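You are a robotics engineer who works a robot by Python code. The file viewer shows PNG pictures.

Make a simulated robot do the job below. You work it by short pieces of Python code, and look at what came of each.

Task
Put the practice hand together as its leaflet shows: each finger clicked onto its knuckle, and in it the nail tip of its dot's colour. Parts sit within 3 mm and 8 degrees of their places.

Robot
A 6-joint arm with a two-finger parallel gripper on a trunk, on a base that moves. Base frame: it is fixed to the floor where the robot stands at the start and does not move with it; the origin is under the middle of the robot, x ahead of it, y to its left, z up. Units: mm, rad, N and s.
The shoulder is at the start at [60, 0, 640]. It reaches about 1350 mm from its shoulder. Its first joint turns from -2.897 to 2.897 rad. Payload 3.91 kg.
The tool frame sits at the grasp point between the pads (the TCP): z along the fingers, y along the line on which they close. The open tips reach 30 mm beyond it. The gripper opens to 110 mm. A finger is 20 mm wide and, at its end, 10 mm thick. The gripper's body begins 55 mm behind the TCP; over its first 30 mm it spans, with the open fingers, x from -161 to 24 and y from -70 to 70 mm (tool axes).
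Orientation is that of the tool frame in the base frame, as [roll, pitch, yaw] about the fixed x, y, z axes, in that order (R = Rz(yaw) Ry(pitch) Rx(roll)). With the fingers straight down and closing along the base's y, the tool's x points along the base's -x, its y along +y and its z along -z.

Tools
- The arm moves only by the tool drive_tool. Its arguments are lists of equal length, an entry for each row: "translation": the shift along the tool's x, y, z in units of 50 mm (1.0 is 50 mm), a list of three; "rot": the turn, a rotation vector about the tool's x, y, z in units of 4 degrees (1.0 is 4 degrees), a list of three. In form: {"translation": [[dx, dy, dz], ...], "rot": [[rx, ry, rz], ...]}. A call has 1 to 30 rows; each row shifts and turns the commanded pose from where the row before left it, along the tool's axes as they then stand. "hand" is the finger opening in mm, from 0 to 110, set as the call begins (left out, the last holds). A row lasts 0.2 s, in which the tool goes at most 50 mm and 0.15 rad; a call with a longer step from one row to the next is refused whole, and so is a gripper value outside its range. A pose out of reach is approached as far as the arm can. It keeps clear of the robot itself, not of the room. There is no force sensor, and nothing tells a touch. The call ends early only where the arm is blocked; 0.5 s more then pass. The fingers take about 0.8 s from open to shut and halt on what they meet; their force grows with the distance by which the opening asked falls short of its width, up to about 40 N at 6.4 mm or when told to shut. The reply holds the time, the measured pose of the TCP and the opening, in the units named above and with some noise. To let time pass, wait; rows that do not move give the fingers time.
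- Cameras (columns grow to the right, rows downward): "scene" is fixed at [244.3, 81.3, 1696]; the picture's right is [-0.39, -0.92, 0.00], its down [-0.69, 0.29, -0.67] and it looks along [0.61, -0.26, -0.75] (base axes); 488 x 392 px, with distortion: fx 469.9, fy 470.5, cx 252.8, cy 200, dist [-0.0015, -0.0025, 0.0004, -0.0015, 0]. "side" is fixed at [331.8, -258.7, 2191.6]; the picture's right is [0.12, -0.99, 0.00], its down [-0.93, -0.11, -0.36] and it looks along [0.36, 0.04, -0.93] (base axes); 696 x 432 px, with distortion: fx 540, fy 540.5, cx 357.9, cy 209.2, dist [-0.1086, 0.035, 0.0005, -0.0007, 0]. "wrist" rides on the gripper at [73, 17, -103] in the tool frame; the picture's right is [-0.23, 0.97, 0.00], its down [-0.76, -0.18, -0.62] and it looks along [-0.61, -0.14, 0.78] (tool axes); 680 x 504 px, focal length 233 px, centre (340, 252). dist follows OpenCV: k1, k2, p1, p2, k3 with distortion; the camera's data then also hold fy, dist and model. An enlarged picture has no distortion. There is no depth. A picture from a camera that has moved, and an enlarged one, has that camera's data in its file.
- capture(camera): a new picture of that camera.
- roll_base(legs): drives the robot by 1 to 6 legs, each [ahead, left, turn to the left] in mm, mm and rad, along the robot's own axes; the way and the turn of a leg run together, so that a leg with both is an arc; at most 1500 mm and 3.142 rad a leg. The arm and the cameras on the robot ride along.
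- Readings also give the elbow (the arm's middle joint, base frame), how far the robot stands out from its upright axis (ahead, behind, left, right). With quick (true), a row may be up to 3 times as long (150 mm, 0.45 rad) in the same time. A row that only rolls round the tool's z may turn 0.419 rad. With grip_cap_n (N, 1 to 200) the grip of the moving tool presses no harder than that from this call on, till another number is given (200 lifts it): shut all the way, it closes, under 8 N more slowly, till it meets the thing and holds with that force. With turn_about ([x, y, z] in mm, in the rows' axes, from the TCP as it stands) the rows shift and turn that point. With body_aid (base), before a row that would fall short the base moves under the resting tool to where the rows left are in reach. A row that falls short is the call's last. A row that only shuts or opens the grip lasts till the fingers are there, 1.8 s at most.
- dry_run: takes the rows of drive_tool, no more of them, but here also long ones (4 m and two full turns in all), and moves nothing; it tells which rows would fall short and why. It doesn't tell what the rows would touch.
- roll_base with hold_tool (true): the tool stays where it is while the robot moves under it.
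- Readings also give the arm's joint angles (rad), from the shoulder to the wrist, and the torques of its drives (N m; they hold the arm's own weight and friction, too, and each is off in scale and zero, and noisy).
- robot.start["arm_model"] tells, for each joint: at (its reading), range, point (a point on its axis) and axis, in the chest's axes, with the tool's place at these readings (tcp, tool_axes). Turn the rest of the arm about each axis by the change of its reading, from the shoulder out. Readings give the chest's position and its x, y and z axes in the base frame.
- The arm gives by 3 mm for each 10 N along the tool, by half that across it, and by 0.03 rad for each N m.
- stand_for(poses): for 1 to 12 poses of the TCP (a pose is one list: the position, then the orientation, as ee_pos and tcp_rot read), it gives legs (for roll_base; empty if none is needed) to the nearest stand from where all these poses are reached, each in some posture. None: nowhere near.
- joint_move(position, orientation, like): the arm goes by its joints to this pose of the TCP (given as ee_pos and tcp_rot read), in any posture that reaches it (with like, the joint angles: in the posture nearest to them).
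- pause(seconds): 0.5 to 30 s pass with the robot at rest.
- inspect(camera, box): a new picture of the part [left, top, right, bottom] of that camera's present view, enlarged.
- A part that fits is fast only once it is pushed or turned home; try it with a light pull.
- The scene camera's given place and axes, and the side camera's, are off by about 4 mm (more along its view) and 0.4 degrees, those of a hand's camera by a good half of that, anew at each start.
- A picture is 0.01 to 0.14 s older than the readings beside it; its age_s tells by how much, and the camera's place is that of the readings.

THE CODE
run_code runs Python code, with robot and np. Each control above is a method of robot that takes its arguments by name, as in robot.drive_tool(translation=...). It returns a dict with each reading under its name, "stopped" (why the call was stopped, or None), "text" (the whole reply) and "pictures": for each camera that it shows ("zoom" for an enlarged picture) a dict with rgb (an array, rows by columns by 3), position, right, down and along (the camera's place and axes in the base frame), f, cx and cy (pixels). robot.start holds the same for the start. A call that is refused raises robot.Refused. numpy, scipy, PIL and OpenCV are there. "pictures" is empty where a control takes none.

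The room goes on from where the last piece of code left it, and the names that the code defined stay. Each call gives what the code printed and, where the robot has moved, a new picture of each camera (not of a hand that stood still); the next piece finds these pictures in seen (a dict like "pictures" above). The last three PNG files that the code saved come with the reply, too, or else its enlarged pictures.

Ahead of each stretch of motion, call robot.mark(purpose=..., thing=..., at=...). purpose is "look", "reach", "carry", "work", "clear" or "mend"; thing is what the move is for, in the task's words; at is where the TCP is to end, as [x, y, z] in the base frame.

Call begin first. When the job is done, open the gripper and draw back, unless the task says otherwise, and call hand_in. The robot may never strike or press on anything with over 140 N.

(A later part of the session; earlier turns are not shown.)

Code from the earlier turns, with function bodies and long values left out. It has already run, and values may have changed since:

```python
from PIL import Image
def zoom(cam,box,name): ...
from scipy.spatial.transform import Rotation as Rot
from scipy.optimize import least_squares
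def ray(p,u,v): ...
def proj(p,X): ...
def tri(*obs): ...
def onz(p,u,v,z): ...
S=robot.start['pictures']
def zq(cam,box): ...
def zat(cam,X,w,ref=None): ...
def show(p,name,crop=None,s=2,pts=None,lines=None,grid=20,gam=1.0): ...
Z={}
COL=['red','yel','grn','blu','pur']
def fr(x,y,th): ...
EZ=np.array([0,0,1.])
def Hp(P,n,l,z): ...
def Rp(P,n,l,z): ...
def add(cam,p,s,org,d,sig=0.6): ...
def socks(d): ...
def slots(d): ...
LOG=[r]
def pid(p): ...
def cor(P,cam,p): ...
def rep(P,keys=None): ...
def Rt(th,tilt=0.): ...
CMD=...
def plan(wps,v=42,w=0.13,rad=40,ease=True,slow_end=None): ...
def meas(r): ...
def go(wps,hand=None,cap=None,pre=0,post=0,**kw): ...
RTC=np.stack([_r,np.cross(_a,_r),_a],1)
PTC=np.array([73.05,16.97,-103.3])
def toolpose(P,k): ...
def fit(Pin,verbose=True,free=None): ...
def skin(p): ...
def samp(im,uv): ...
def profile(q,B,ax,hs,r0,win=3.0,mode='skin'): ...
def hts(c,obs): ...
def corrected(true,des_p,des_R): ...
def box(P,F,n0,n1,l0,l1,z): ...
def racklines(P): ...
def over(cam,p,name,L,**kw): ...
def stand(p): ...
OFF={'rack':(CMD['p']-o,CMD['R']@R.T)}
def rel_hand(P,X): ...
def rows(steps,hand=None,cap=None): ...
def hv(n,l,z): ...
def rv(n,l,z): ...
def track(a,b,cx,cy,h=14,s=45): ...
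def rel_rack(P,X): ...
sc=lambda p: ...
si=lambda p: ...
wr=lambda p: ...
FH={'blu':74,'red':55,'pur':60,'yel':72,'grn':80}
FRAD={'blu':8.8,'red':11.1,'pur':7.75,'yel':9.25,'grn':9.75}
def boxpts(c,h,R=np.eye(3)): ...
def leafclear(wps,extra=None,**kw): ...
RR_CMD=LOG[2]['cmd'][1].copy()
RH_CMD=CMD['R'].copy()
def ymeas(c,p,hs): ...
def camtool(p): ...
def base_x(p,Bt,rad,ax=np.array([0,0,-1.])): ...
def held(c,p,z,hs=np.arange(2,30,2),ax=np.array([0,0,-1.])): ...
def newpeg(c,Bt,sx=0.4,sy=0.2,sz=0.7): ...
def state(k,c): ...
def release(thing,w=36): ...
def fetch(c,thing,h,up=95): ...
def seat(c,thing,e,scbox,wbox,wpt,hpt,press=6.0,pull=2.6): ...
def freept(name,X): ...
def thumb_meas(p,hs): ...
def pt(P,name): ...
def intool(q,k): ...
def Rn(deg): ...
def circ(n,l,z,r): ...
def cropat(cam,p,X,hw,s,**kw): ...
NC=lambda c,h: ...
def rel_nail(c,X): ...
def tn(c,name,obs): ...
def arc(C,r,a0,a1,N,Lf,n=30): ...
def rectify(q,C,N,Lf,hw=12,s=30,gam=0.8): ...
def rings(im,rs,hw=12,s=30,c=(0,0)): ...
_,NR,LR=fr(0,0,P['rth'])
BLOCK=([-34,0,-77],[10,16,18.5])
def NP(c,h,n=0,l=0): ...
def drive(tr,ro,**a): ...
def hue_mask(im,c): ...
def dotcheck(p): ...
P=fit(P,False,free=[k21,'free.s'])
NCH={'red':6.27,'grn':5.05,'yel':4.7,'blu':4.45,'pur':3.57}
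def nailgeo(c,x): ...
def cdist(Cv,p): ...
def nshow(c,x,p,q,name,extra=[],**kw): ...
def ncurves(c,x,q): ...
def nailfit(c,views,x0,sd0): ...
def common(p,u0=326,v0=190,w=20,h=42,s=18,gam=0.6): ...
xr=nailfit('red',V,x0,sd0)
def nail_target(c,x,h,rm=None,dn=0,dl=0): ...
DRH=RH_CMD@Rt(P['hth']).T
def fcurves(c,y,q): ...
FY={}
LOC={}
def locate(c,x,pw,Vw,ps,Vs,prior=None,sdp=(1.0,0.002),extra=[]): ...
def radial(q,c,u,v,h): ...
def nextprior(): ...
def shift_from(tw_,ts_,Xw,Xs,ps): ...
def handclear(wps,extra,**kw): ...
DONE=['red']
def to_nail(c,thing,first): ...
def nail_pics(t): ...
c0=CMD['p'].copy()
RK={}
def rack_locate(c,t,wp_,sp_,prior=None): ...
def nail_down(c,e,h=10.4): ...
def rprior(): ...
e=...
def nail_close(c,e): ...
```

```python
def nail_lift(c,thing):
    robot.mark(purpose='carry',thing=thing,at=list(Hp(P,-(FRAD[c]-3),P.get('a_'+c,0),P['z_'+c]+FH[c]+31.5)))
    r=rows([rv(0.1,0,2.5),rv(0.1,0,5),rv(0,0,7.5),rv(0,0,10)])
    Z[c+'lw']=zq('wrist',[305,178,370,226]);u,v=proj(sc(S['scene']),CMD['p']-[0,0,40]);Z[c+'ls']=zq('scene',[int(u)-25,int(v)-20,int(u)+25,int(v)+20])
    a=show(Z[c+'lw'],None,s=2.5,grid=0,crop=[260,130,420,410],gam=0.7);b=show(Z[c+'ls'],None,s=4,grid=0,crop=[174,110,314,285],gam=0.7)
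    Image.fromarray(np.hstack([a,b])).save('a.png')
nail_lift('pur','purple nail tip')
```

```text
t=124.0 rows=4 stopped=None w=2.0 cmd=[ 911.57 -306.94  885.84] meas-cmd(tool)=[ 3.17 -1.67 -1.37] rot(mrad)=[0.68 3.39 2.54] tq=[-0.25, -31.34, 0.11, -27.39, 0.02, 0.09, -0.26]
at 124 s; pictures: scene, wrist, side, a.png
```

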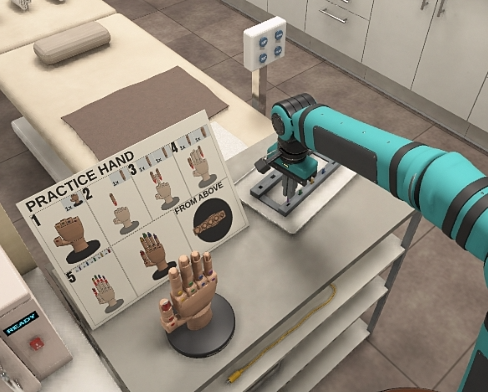

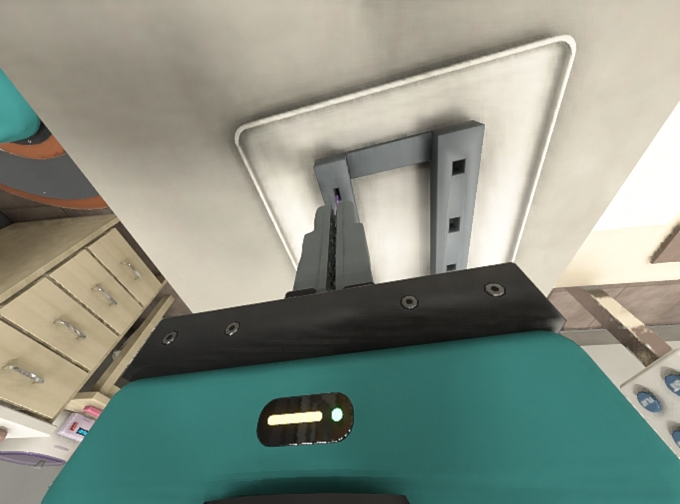

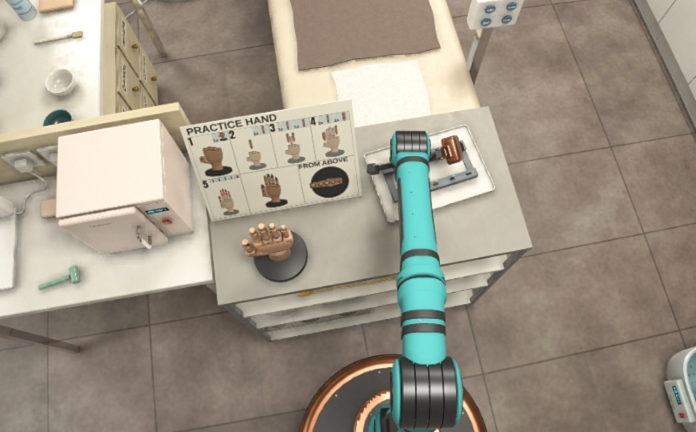

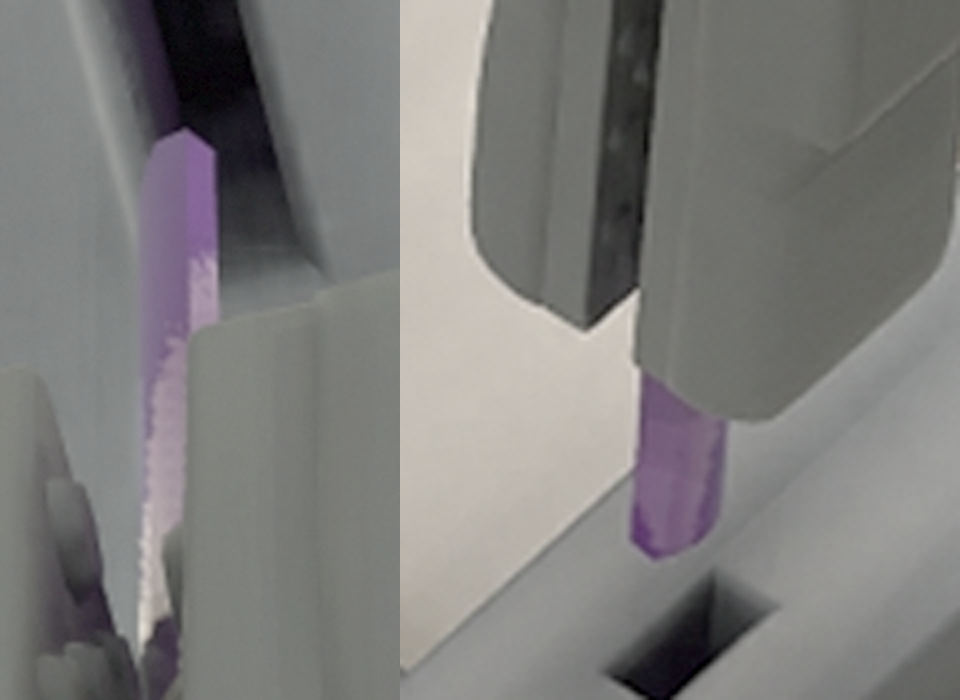

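```python
NX={'red':xr}
def nail_inhand(c,wp_,sp_,pads,e):
    k=stand(Z[c+'ls']) if False else stand(Z[c+'lw']);qs=intool(sc(Z[c+'ls']),k);w=LOG[-1]['width']/2+P['py']
    d=np.mean([np.array([174+(u-400)/4,110+v/4])-proj(qs,[P['px'],sg*w,30]) for sg,(u,v) in zip((1,-1),pads)],0);qs['cx']+=d[0];qs['cy']+=d[1]
    Ri=FRAD[c]-2.9
    x0=np.array([-e[1],-1,44.3+e[2],0,0,0,Ri,np.radians(53),31,2.2]);sd0=np.array([0.5,2,0.6,0.1,0.015,0.01,0.25,0.06,0.01,0.6])
    x=nailfit(c,[(camtool(Z[c+'lw']),2.5,(260,130),1.2,wp_),(qs,4,(174,110),0.7,[(a,u-400,v) for a,u,v in sp_])],x0,sd0);NX[c]=x;return x
x=nail_inhand('pur',[('BLo',186,126),('BLi',216,151),('Li',218,250),('Li',219,318),('Lo',188,250),('Lo',189,330),('Bo',155,147),('sil',139,220),('sil',138,400),('sil',138,620)],
   [('BLo',631,540),('Bo',655,560),('Bo',690,548),('Bo',714,530),('sil',725,450),('Li',639,400)],[(586,332),(634,362)],e)
def nail_carry(c,x,off,zpass):
    x_=x.copy();x_[3:6]=np.where(np.abs(x[3:6])>np.radians(0.8),x[3:6],0)
    p_,R_=nail_target(c,x_,3,rm=FRAD[c]-2.0);tg=p_+off;RN=DRH@R_
    c0=CMD['p'].copy();top=np.r_[tg[:2],max(zpass,tg[2]+22)]
    wp=[(c0+rv(-5,10,110),None),(top+hv(0,-130,0),RN),(top,RN),(tg,RN)]
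    kw=dict(rad=[70,60,14],v=45)
    cl=leafclear(wp,extra=boxpts([0,0,45],[10,10,15]),**kw);hc=handclear(wp,[([0,0,-10],[10,17,40]),([0,0,43],[6,2,12])],**kw);print(cl,hc[-8:]);assert cl[0]>20 and min(hc)>1.5
    go(wp,**kw);hand_pics(c,c+'1')
def hand_pics(c,t):
    Z[t+'w']=zq('wrist',[300,160,375,216]);Z[t+'w2']=zq('wrist',[265,85,385,174]);u,v=proj(sc(S['scene']),Hp(P,-6,P.get('a_'+c,0),P['z_'+c]+FH[c]));Z[t+'s']=zq('scene',[int(u)-30,int(v)-24,int(u)+30,int(v)+24])
    a=show(Z[t+'w'],None,s=2,grid=0,crop=[150,0,450,420],gam=0.8);b=show(Z[t+'s'],None,s=3.5,grid=0,crop=[134,66,334,306],gam=0.75)
    Image.fromarray(np.hstack([a,b])).save('a.png')
nail_carry('pur',x,np.array([1.7,-0.8,-2.2]),1095)
show(Z['pur1w2'],'b',s=1.5,grid=0,crop=[130,0,530,504],gam=0.8)
```

```text
apex [ 0.42 -1.4  54.72] [0.15 0.07 0.27] rot deg [ 0.98 -0.2  -0.02] [0.27 0.71 0.56] Ri,phi,Lb,cut 4.73 53.5 [31.    2.48] res [ 0.1 -0.1 -0.5 -1.  -0.4 -0.2  0.1  0.1 -1.3 -0.2  0.1  0.1 -0.4 -0.1 -2.6  1.1 -0.2 -0.6 -0.1]
(np.float64(81.8), 14) [162.0, 141.8, 103.3, 63.8, 34.1, 16.8, 8.1, 3.1]
t=127.9 rows=14 stopped=None w=2.0 cmd=[ 709.66  -39.24 1071.87] meas-cmd(tool)=[ 1.36 -0.39 -2.44] rot(mrad)=[-0.18  0.77 -0.93] tq=[0.61, -21.23, -0.08, -28.08, 0.0, 0.16, -0.26]
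at 128 s; pictures: scene, wrist, side, a.png, b.png
```

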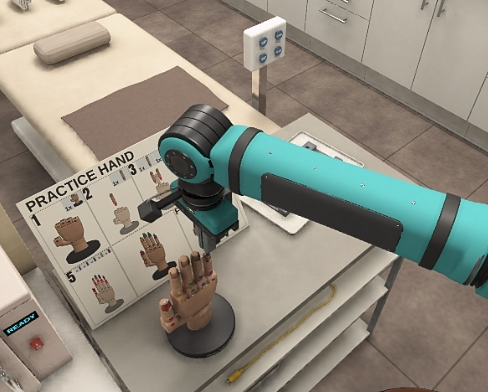

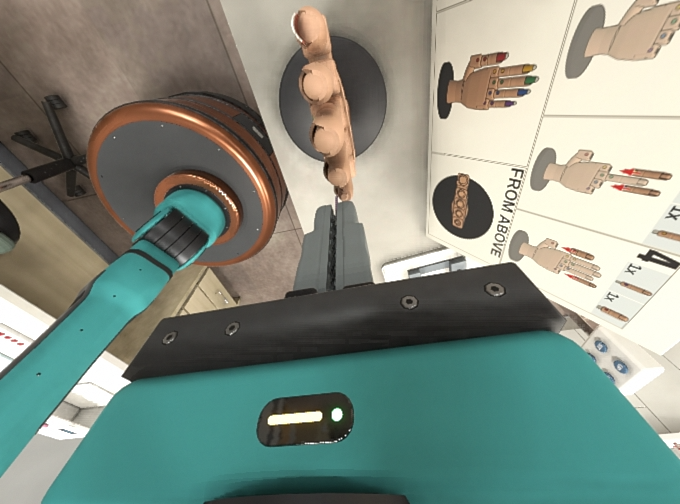

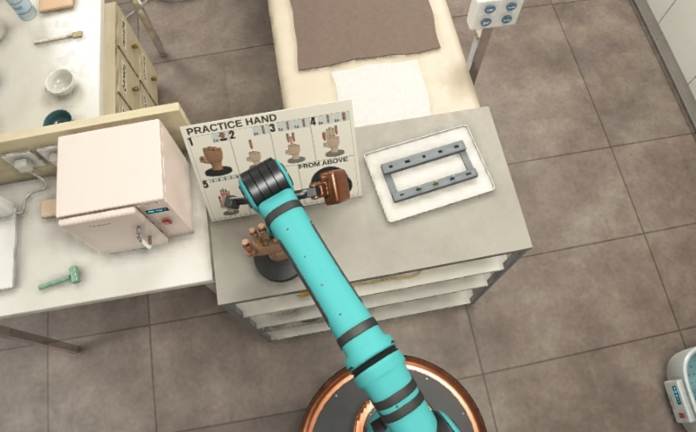

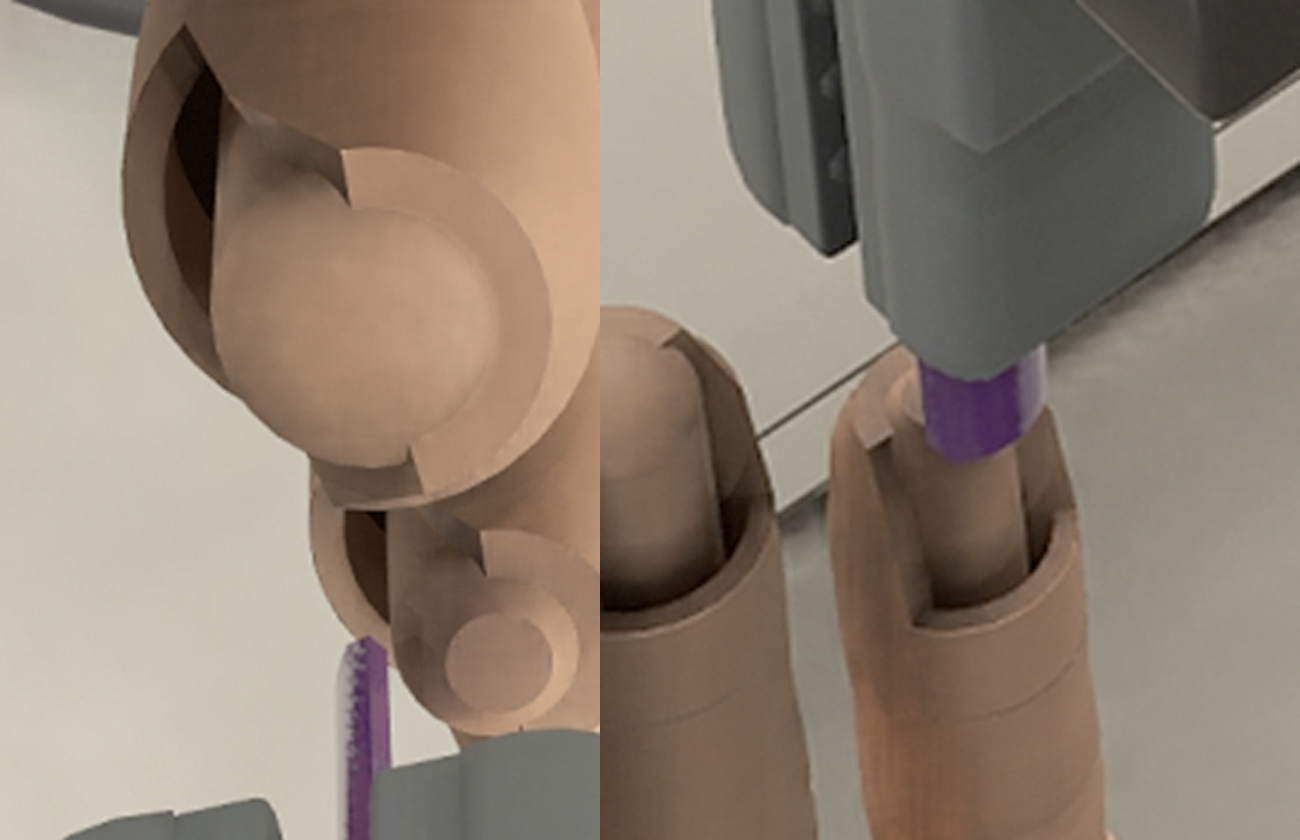

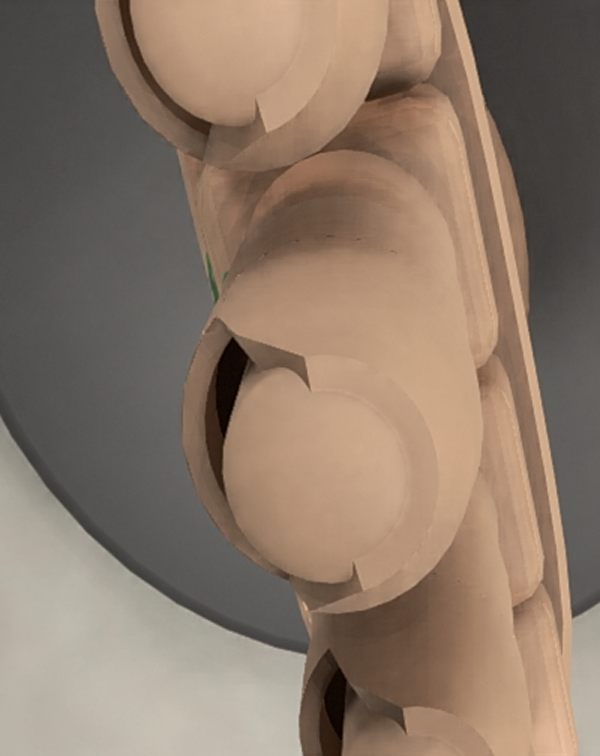

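```python
def sx(picks): return [(a,u-600,v) for a,u,v in picks]
def radii(c,inner,core,org=(150,0),s=2):
    q=LOC['qw'];B=Hp(P,FY[c][5],P.get('a_'+c,0)+FY[c][6],0);ri=[radial(q,c,org[0]+u/s,org[1]+v/s,FY[c][2]) for u,v in inner];rc=[]
    for u,v in core:
        o_,d=ray(q,org[0]+u/s,org[1]+v/s);nrm=np.cross(d,EZ);nrm/=np.linalg.norm(nrm);rc.append(round(float(abs((o_-B)@nrm)),2))
    print('collar inner',ri,'core',rc);return np.mean(ri),np.mean(rc)
e=locate('pur',x,Z['pur1w'],(2,(150,0),1.2,[('nL',481,531),('co',309,520),('co',314,570),('co',340,620),('top',560,534),('BLo',368,636)]),
  Z['pur1s'],(3.5,(134,66),0.7,sx([('cL',912,625),('cR',1075,510),('nL',867,451),('co',960,632),('co',1020,608),('co',1062,565),('BLo',929,449),('Bo',960,464),('Bo',1000,455),('Bo',1030,428),('padB',830,258)])))
ri,rc=radii('pur',[(343,520),(350,565),(370,602)],[(388,525),(389,600)])
```

```text
nail foot n,l,h [-6.56 -0.45  2.  ] nail tilt deg [-0.3  -0.06  0.08] cmd-true [ 2.51 -0.34 -1.2 ] shape [ 55.63   7.98 -12.92   5.43   0.     0.18   0.42] res [-1.9 -0.4 -0.9 -1.2 -0.1 -0.9  1.1 -1.4  0.2  0.8  1.  -0.7 -0.1  0.4 -1.4  0.2  0.9 -1.  -1.5 -1.7  0.6  0.5  0.1  2.3]
collar inner [6.59, 6.53, 6.43] core [4.63, 4.7]
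at 128 s; pictures: none, as the robot has not moved
```

```python
def nail_descend(c,e,rm,t):
    d=hv(-rm-e[0],-e[1],0);H=e[2]+11.7
    r=rows([d*0.5+hv(0,0,-H*.12),d*0.3+hv(0,0,-H*.25),d*0.2+hv(0,0,-H*.3),hv(0,0,-H*.22),hv(0,0,-H*.11)]);hand_pics(c,t)
nail_descend('pur',e,5.6,'pur2')
```

```text
t=129.2 rows=5 stopped=None w=2.0 cmd=[ 710.41  -38.5  1058.17] meas-cmd(tool)=[ 1.78 -0.21 -1.63] rot(mrad)=[ 1.82 -0.23 -0.95] tq=[-0.61, -21.62, -0.06, -27.63, -0.03, -0.12, -0.18]
at 129 s; pictures: scene, wrist, side, a.png
```

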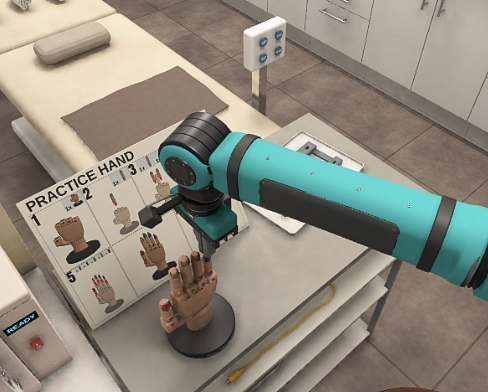

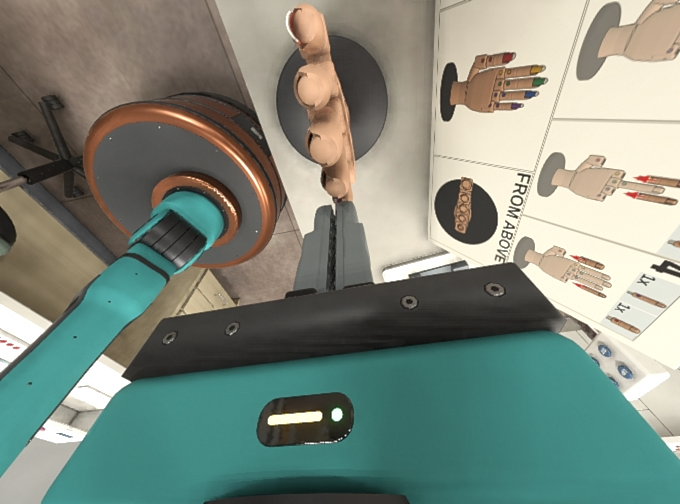

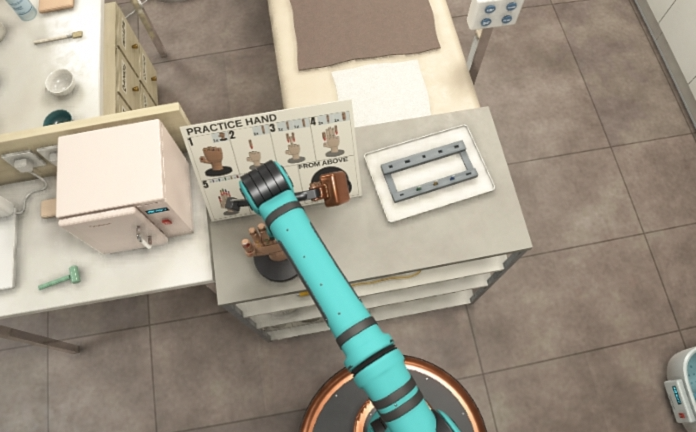

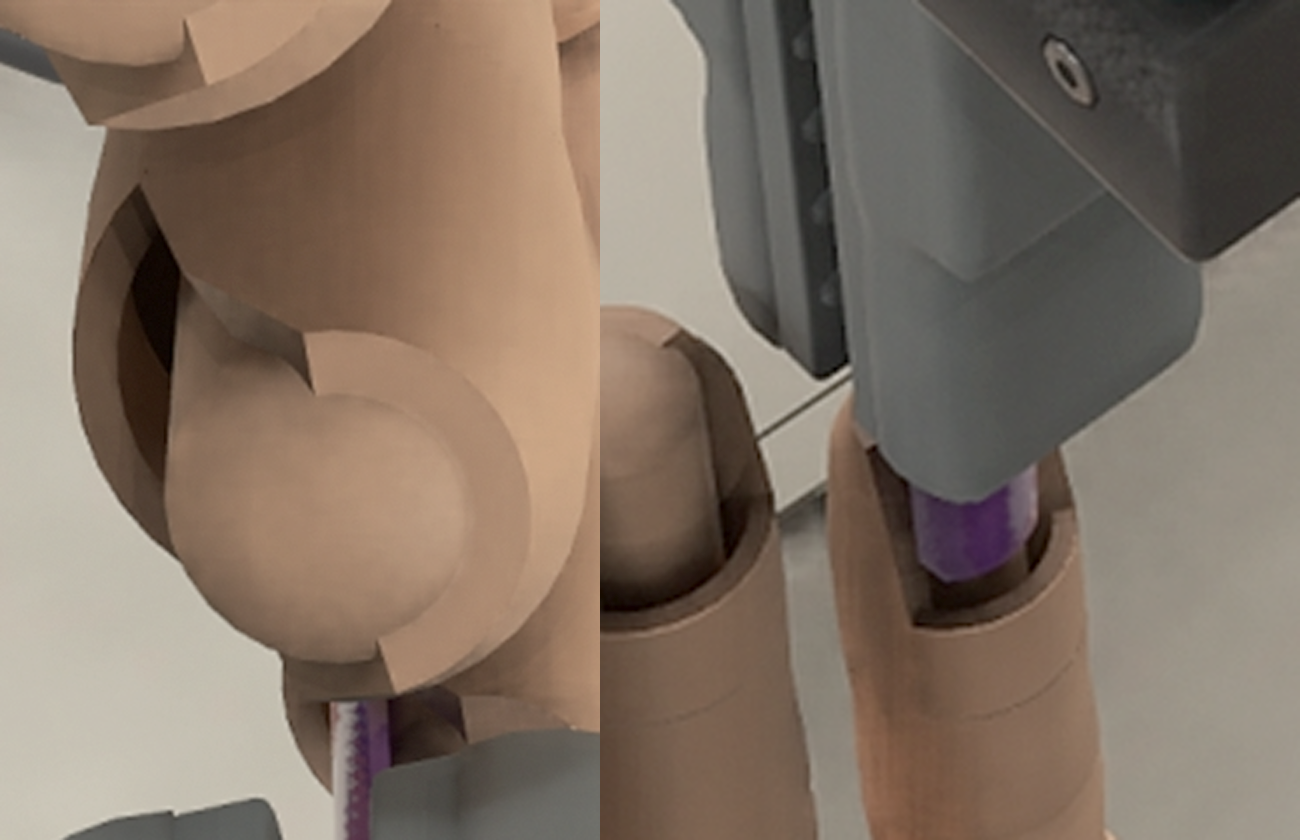

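```python
SP={'pur':[('cL',912,625),('cR',1075,510),('nL',867,451),('co',960,632),('co',1020,608),('co',1062,565)]}
e=locate('pur',x,Z['pur2w'],(2,(150,0),1.2,[('nL',461,697),('co',283,665),('co',290,730),('co',320,785)]),
  Z['pur2s'],(3.5,(134,66),0.7,sx(SP['pur']+[('BLo',921,566),('Bo',952,582),('Bo',990,573),('Bo',1022,545),('padB',820,381)])),prior=nextprior(),sdp=(0.7,0.003))
```

```text
nail foot n,l,h [ -5.23   0.28 -11.36] nail tilt deg [-0.3  -0.01  0.08] cmd-true [ 2.23 -0.71 -1.54] shape [ 55.5    7.99 -12.92   5.41  -0.01   0.19   0.44] res [-1.4  0.5 -0.5 -0.6 -0.2  0.1  0.8  0.9 -0.6 -0.2  0.3 -1.3  0.2  0.8 -1.2 -1.  -1.7  0.6  0.   1.2  2.3]
at 129 s; pictures: none, as the robot has not moved
```

```python
def nail_insert(c,thing,e,rm):
    t0=np.mean([l['joint torques'][3] for l in LOG[-2:]])
    r=rows([hv((-rm-e[0])*0.8,-e[1]*0.6,-1),hv(0,0,-1.8),hv(0,0,-1.7)])
    if r['joint torques'][3]-t0>2.2: print('RESISTANCE');hand_pics(c,c+'3');return False
    robot.mark(purpose='work',thing=thing+': slide home',at=list(nail_target(c,NX[c],-23.3)[0]))
    rest=e[2]-4.5+24.0
    r=rows([hv(0,0,-rest*f) for f in(.33,.33,.22,.12)])
    print('foot by reading',r['ee_pos'][2]-NX[c][2]-P['z_'+c]-FH[c],'load N',(r['joint torques'][3]-t0)/0.55);hand_pics(c,c+'3');return True
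ok=nail_insert('pur','purple nail tip',e,5.4)
```

```text
t=130.1 rows=3 stopped=None w=2.0 cmd=[ 710.34  -38.71 1053.67] meas-cmd(tool)=[ 2.61 -2.27 -2.17] rot(mrad)=[ 1.82 -0.23 -0.95] tq=[0.58, -21.66, 0.64, -28.13, 0.06, -0.05, -0.08]
t=131.1 rows=4 stopped=None w=2.0 cmd=[ 710.34  -38.71 1045.53] meas-cmd(tool)=[ 1.33 -1.03 -1.39] rot(mrad)=[ 1.82  0.77 -0.93] tq=[0.35, -18.64, 0.75, -26.57, -0.09, 0.25, -0.13]
foot by reading -24.155207569681238 load N 2.3363636363636298
at 131 s; pictures: scene, wrist, side, a.png
```

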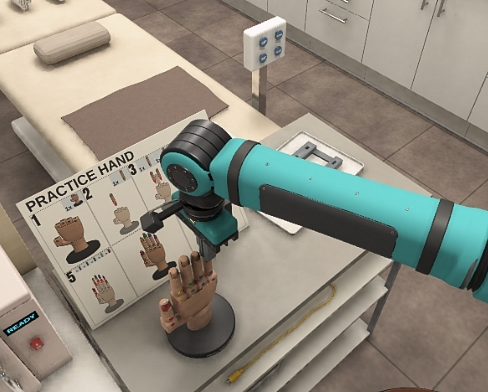

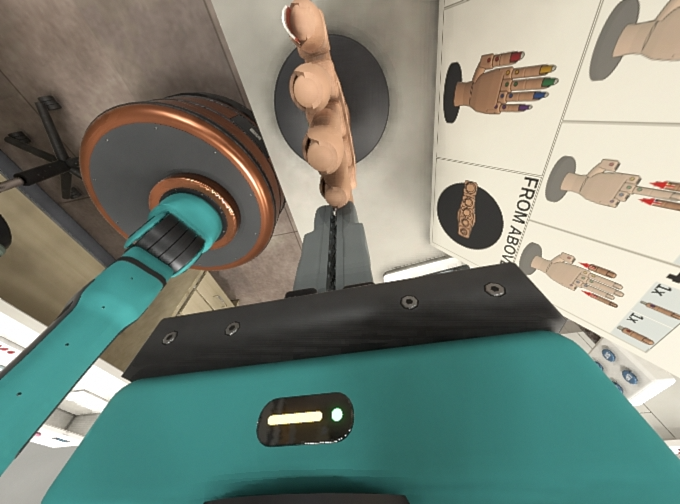

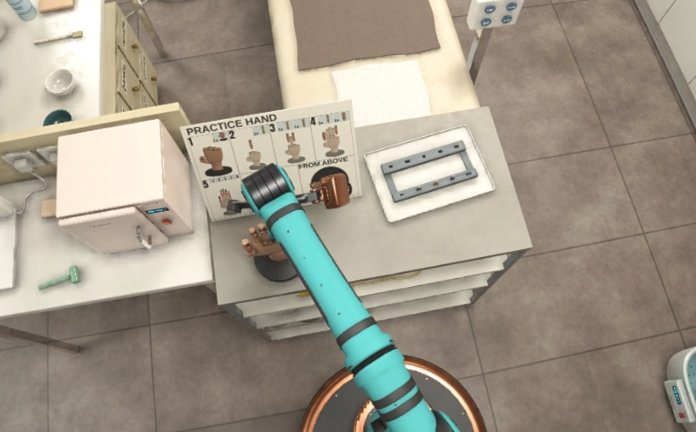

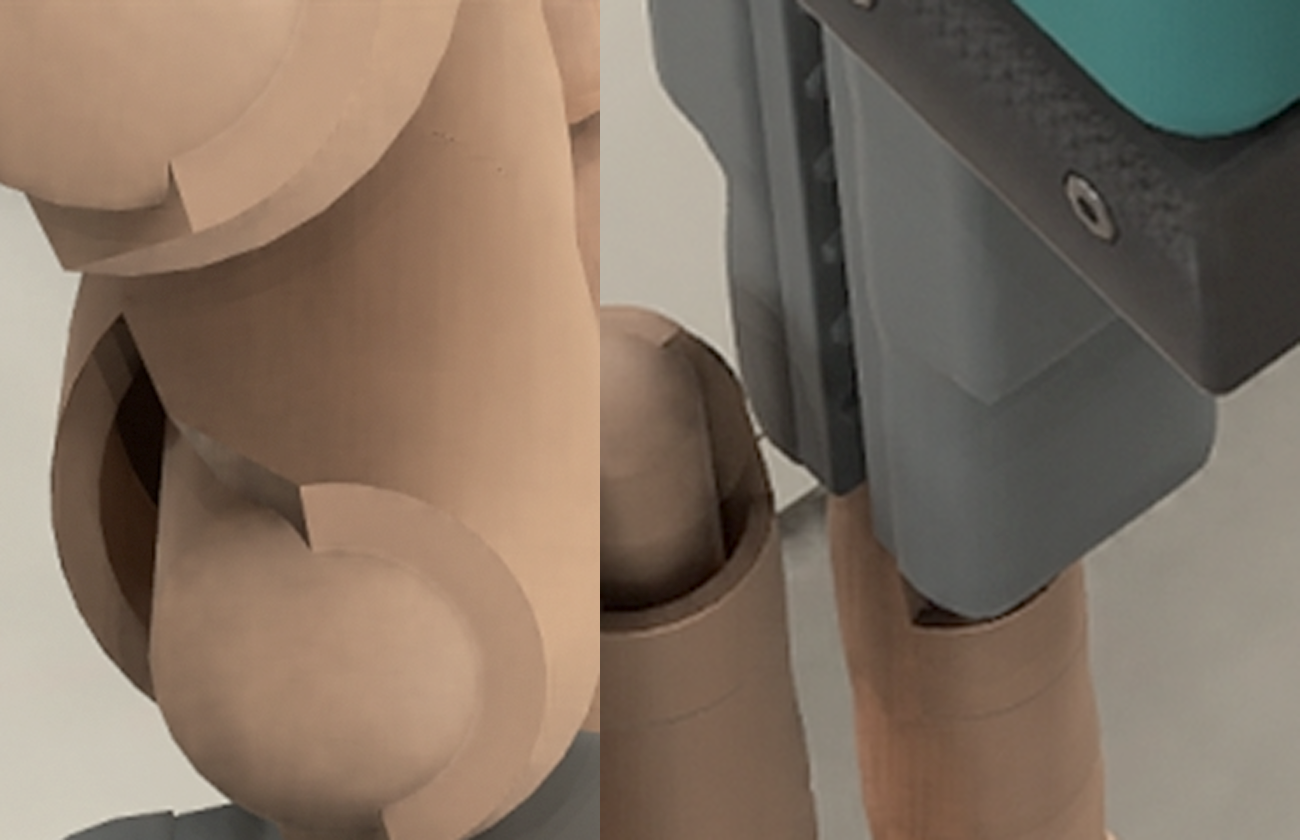

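```python
def nail_release(thing):
    robot.mark(purpose='clear',thing=thing,at=list(CMD['p']+[0,0,50]))
    return rows([hv(0,0,0.8),hv(0,0,0)],hand=14)
nail_release('purple nail tip');DONE.append('pur')
OFF['hand']=np.array([2.2,-0.7,-1.6]);OFF['nail']=np.array([1.5,-0.8,-0.8])
c0=CMD['p'].copy()
to_nail('blu','blue nail tip',[(c0+hv(0,-2,62),RH_CMD)])
show(zq('scene',[165,235,225,283]),'b',s=1.3,grid=0,crop=[150,60,420,330])
```

```text
t=131.9 rows=2 stopped=None w=14.0 cmd=[ 710.34  -38.71 1046.33] meas-cmd(tool)=[ 0.92 -1.08 -0.69] rot(mrad)=[ 2.82 -1.23 -0.97] tq=[0.51, -21.24, -0.06, -28.63, -0.03, 0.23, -0.23]
(np.float64(119.6), 17) [4.7, 5.7, 24.1, 41.7, 67.7, 104.6, 134.5, 147.4, 170.6, 200.5]
t=136.5 rows=17 stopped=None w=14.0 cmd=[ 976.09 -442.08  881.04] meas-cmd(tool)=[ 1.01 -1.72 -1.47] rot(mrad)=[0.68 2.39 3.54] tq=[-0.09, -38.02, -0.17, -27.08, 0.1, -0.03, -0.21]
at 137 s; pictures: scene, wrist, side, a.png, b.png
```

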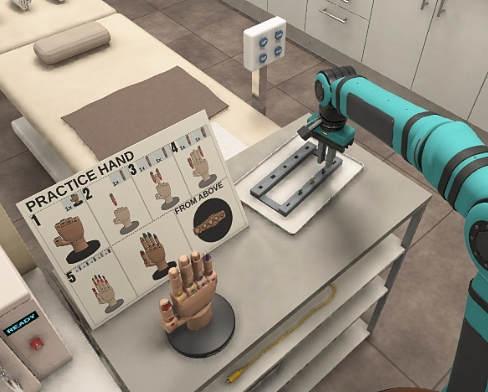

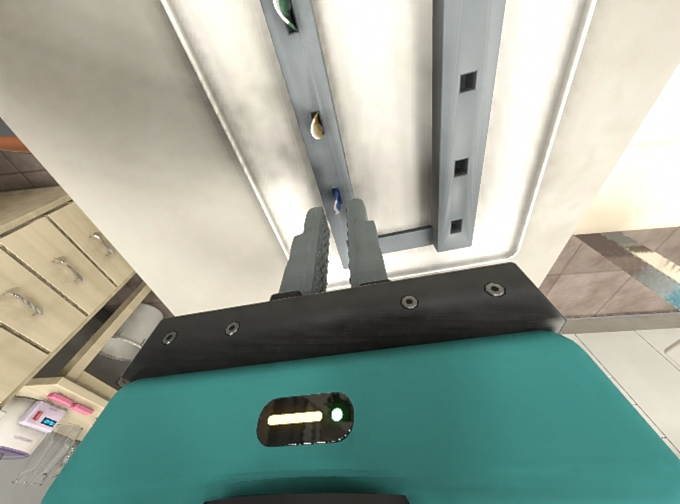

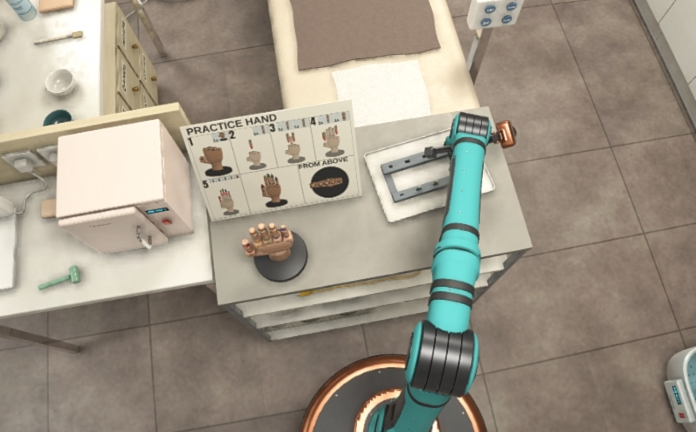

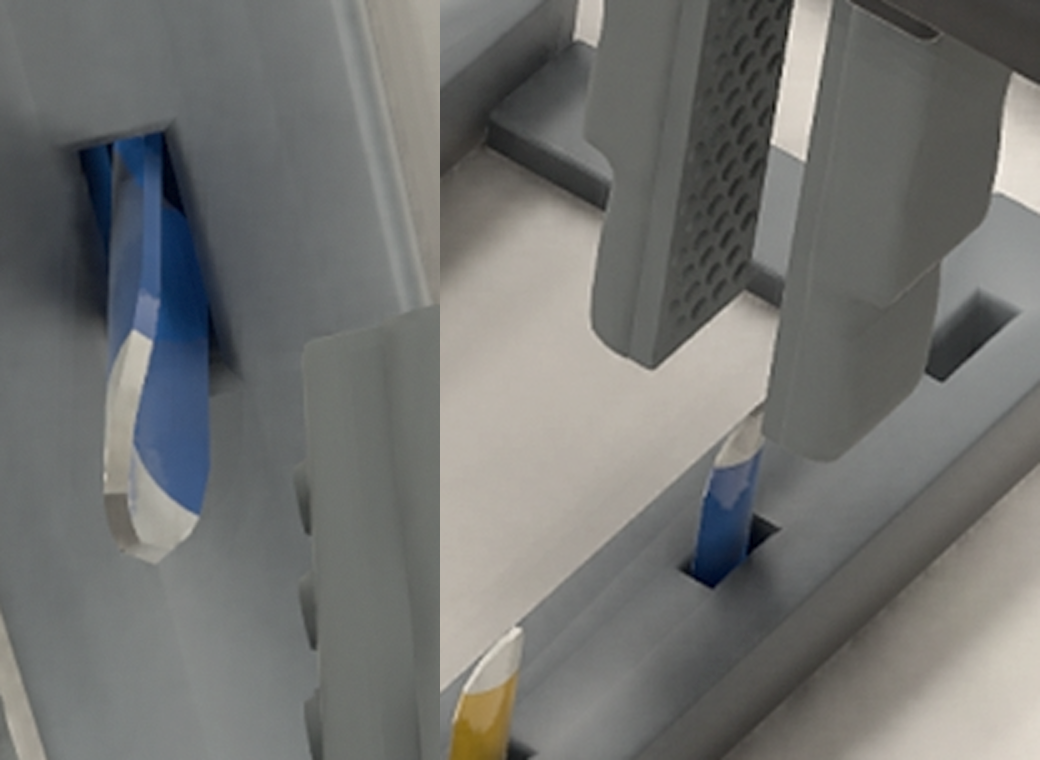

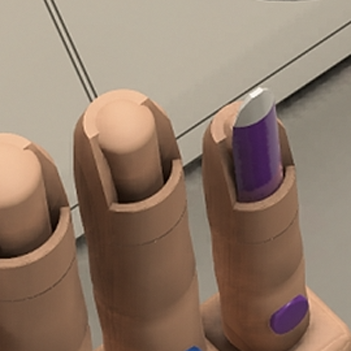

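```python
e=rack_locate('blu','bluh',{'Lin':(153,338),'Rin':(197,515),'BL':(175,119),'BR':(243,380)},{'padB':(653,370),'padBf':(749,286),'padF':(763,432),'BL':(679,568),'FL':(713,590),'FR':(783,530)})
nail_down('blu',e-[0.5,-0.4,0],h=10.6)
```

```text
pad tips rel nail n,l,h [ 0.69 -0.07 31.75] rack shift [-1.1  -0.58] nail in slot [-0.08  0.07] rot [-2.05 -3.67  2.27] cmd-true [ 1.8  -0.14 -1.55] max res 2.6
t=137.6 rows=3 stopped=None w=14.0 cmd=[ 976.06 -442.46  859.89] meas-cmd(tool)=[ 2.39 -0.7   0.08] rot(mrad)=[1.68 2.39 3.54] tq=[0.02, -39.62, -0.41, -26.72, 0.07, 0.01, -0.12]
at 138 s; pictures: scene, wrist, side, a.png
```

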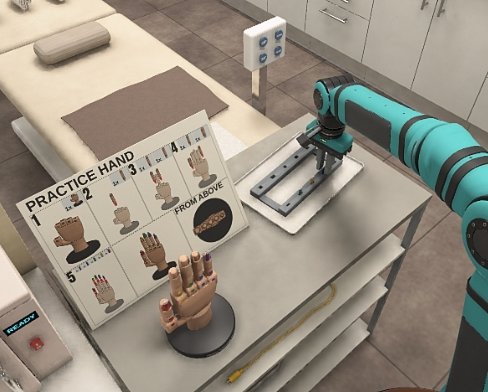

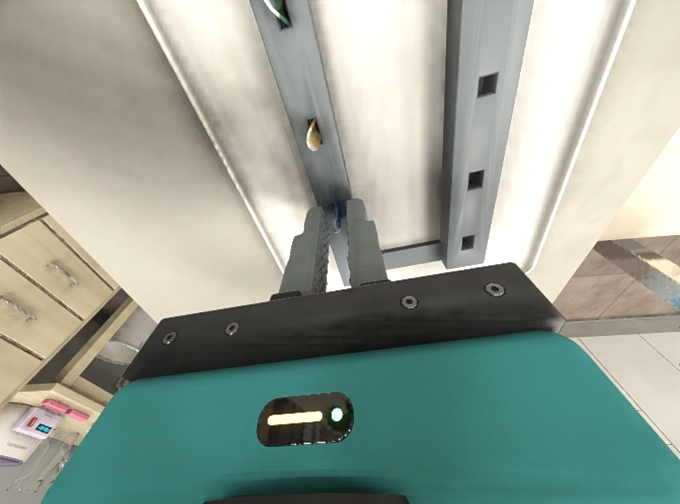

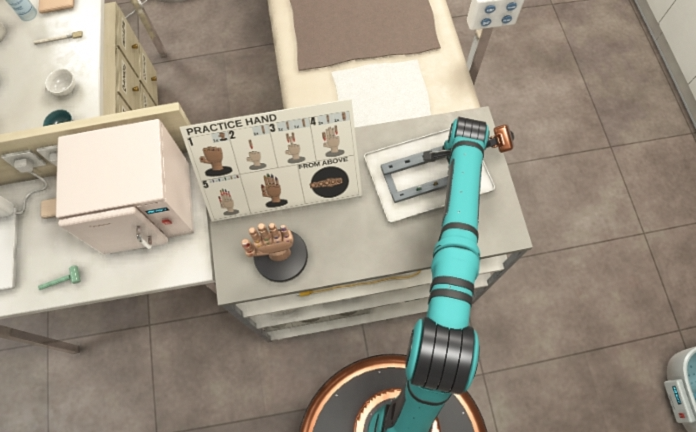

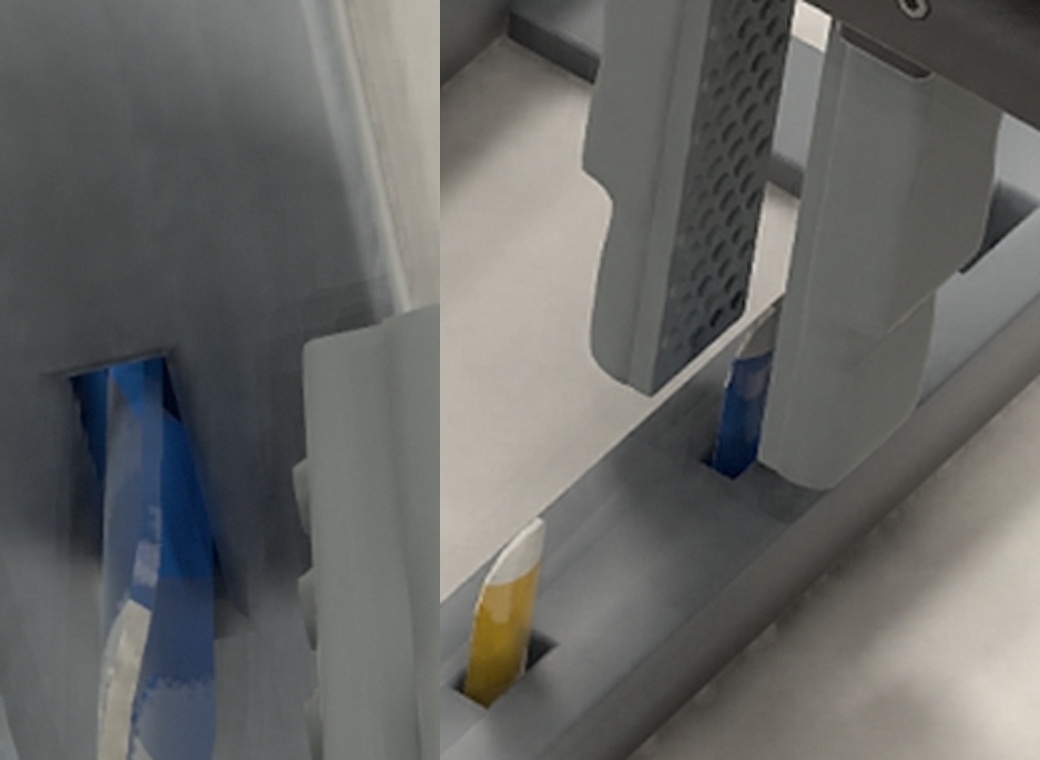

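```python
e=rack_locate('blu','bluo',{'Lin':(151,612),'BL':(178,345),'BR':(250,617)},{'padB':(651,397),'padBf':(746,312),'padF':(758,458),'BL':(700,459),'FL':(735,481)},prior=rprior())
nail_close('blu',e);assert 1.5<LOG[-1]['width']<4
nail_lift('blu','blue nail tip')
```

```text
pad tips rel nail n,l,h [0.71 0.63 9.64] rack shift [-0.9  -0.56] nail in slot [-0.13 -0.14] rot [-1.92 -3.67  2.24] cmd-true [ 1.83 -1.06 -0.59] max res 0.6
t=139.1 rows=5 stopped=None w=2.7 cmd=[ 975.54 -442.71  859.89] meas-cmd(tool)=[ 2.9  -1.43 -1.32] rot(mrad)=[2.68 1.39 4.53] tq=[-0.06, -39.61, 0.36, -27.52, 0.05, 0.05, -0.11]
t=140.4 rows=4 stopped=None w=2.7 cmd=[ 975.73 -442.62  884.89] meas-cmd(tool)=[ 1.73 -1.97 -1.32] rot(mrad)=[2.68 1.39 4.53] tq=[-0.08, -38.13, 0.46, -28.49, 0.06, 0.03, -0.3]
at 140 s; pictures: scene, wrist, side, a.png
```

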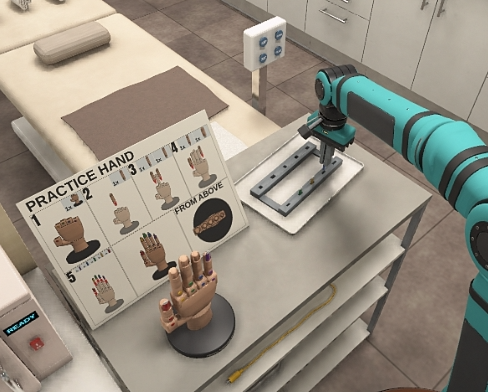

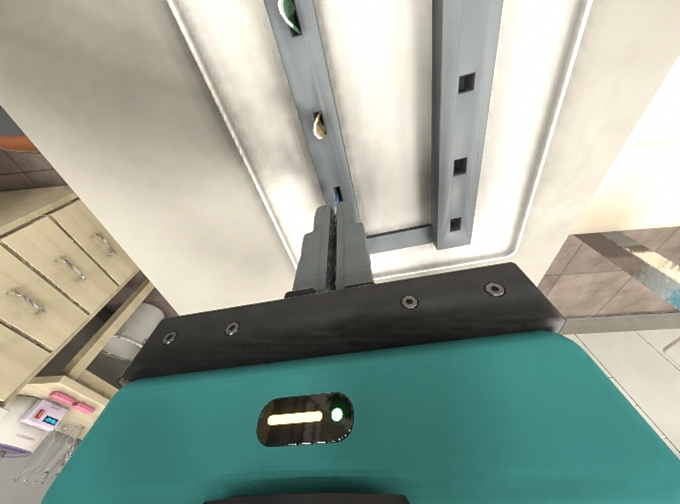

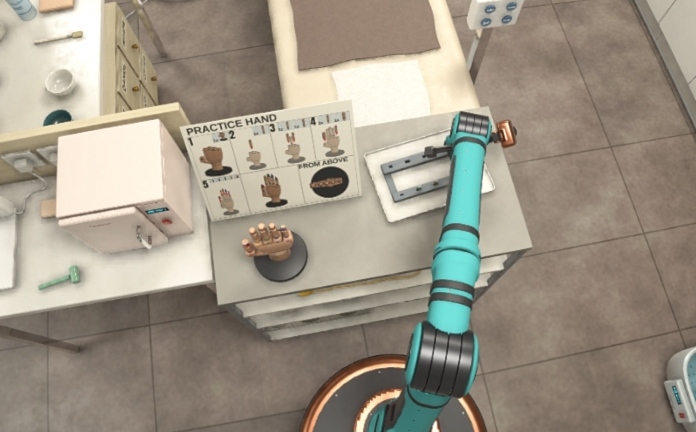

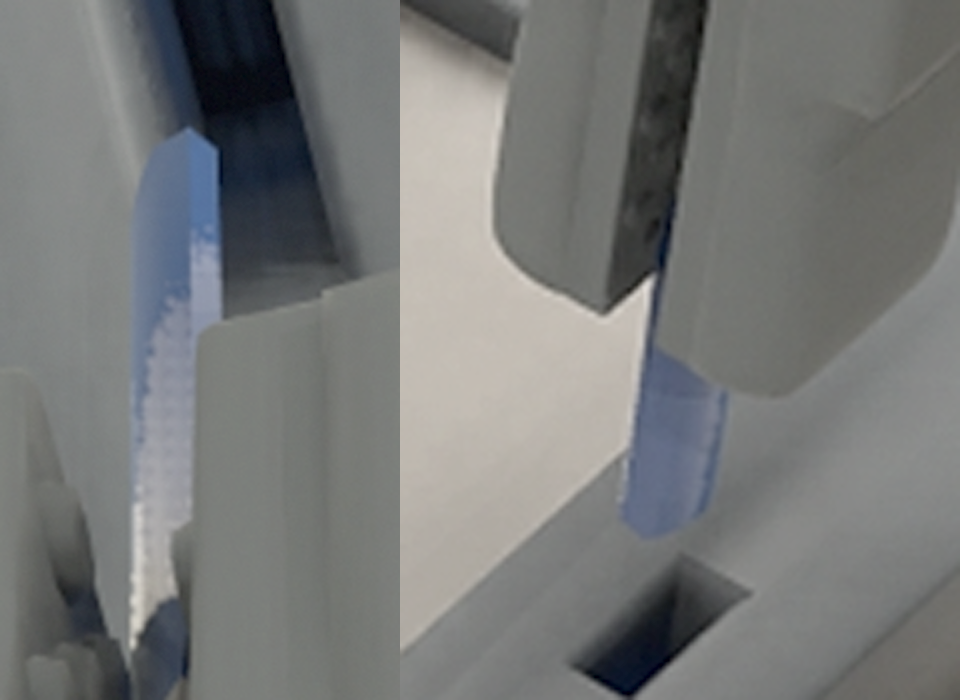

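```python
x=nail_inhand('blu',[('BLo',189,127),('BLi',218,152),('Li',220,240),('Li',222,315),('Lo',191,240),('Lo',192,320),('Bo',155,154),('sil',133,230),('sil',131,420),('sil',129,620)],
   [('BLo',620,517),('Bo',645,540),('Bo',680,530),('Bo',706,514),('sil',723,430),('Li',635,420),('Li',647,330)],[(604,317),(657,347)],e)
nail_carry('blu',x,np.array([2.3,-0.6,-1.6]),1118)
```

```text
apex [ 0.24 -1.55 53.49] [0.16 0.07 0.28] rot deg [ 0.75 -0.   -0.05] [0.26 0.64 0.56] Ri,phi,Lb,cut 5.75 53.7 [31.    2.81] res [ 0.3  0.   0.1 -0.9 -0.1 -0.3 -0.1 -0.2 -0.6  0.   0.1  0.2  0.4  0.3 -2.9  1.3  0.1 -0.9  0.4 -0.1]
(np.float64(150.3), 18) [158.4, 121.1, 82.6, 47.1, 31.3, 20.3, 7.1, 1.6]
t=145.1 rows=18 stopped=None w=2.7 cmd=[ 702.66  -17.15 1094.19] meas-cmd(tool)=[ 0.63 -2.28 -0.92] rot(mrad)=[4.96 3.75 3.06] tq=[0.25, -22.27, -0.3, -27.03, -0.06, 0.1, -0.17]
at 145 s; pictures: scene, wrist, side, a.png
```

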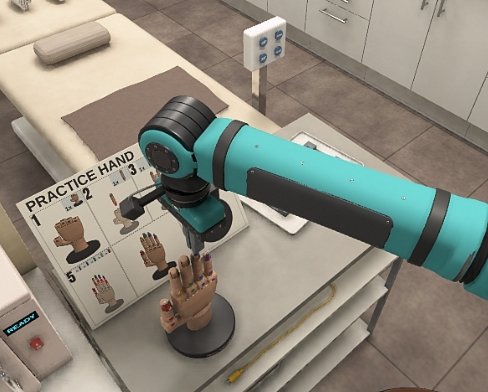

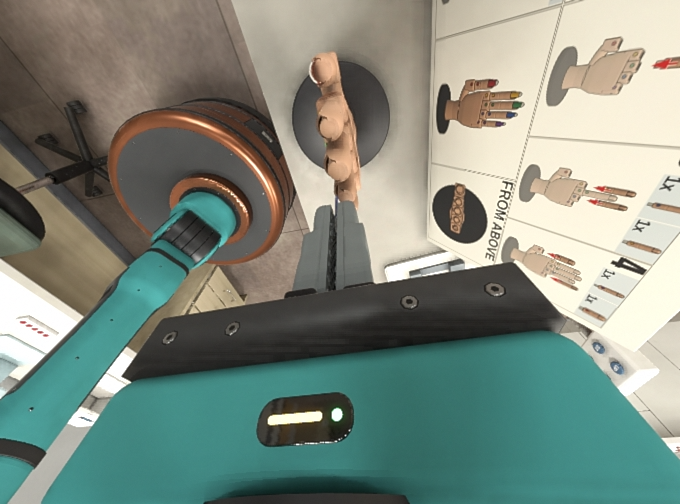

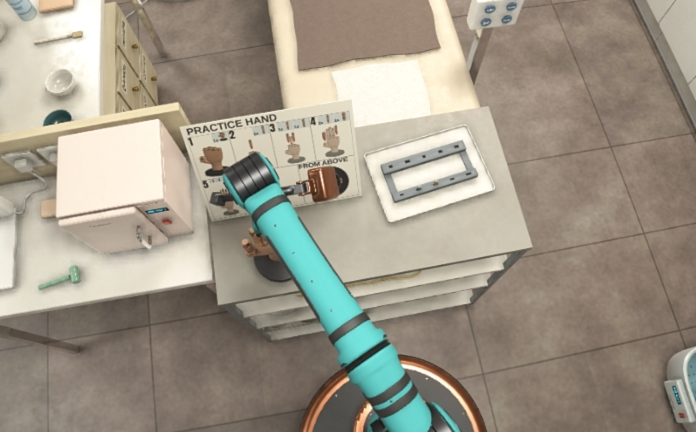

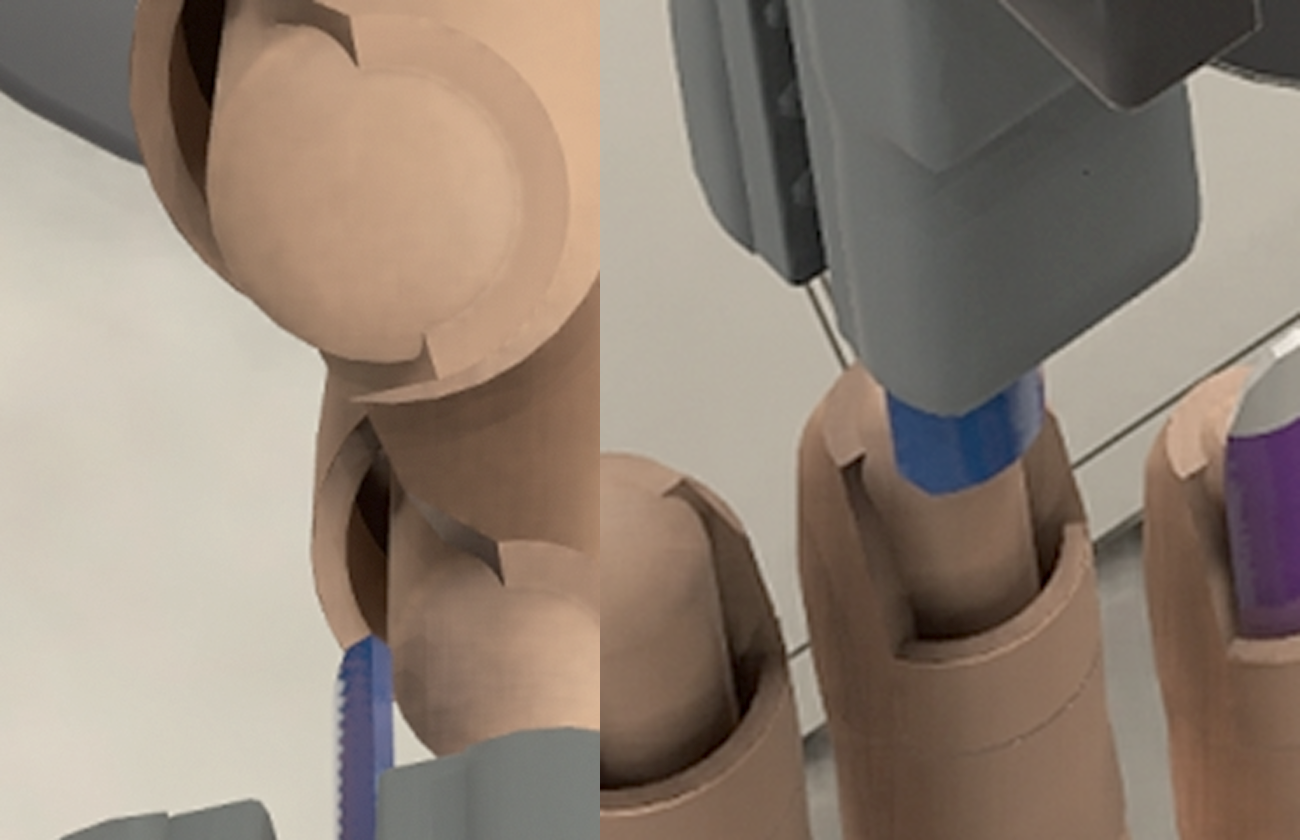

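```python
SP['blu']=[('cL',895,657),('cR',1087,522),('nL',839,468),('co',950,664),('co',1020,636),('co',1072,583)]
e=locate('blu',x,Z['blu1w'],(2,(150,0),1.2,[('cL',366,416),('nL',498,541),('co',327,470),('co',311,555),('co',338,640),('top',570,545),('BLo',370,636)]),
  Z['blu1s'],(3.5,(134,66),0.7,sx(SP['blu']+[('BLo',898,474),('Bo',932,494),('Bo',980,486),('Bo',1020,460),('padB',800,288)])))
ri,rc=radii('blu',[(358,490),(346,555),(360,610)],[(389,510),(388,620)])
rm=(ri+rc)/2;assert abs(rm-6.6)<0.4 and abs(e[0]+rm)<2.5 and abs(e[1])<2.5
nail_descend('blu',e,rm+0.1,'blu2')
```

```text
nail foot n,l,h [-7.37 -0.16  1.85] nail tilt deg [0.78 0.23 0.23] cmd-true [ 2.33 -0.39 -0.45] shape [ 55.42   8.94 -12.58   6.05   0.42   0.44   0.19] res [-0.3 -0.5 -2.1  0.6 -0.8 -1.1 -0.2  0.4  1.2 -1.1  0.1  0.6  0.5 -0.1  0.8  0.6 -1.5  0.4  0.8 -0.1 -0.4 -2.1  1.3  0.8 -1.8  0.3]
collar inner [7.47, 7.53, 7.48] core [5.7, 5.65]
t=146.5 rows=5 stopped=None w=2.7 cmd=[ 703.26  -16.78 1080.64] meas-cmd(tool)=[ 0.41 -3.09 -2.27] rot(mrad)=[ 4.97 -1.25  2.05] tq=[1.18, -22.1, -0.19, -27.23, -0.34, -0.22, -0.19]
at 146 s; pictures: scene, wrist, side, a.png
```

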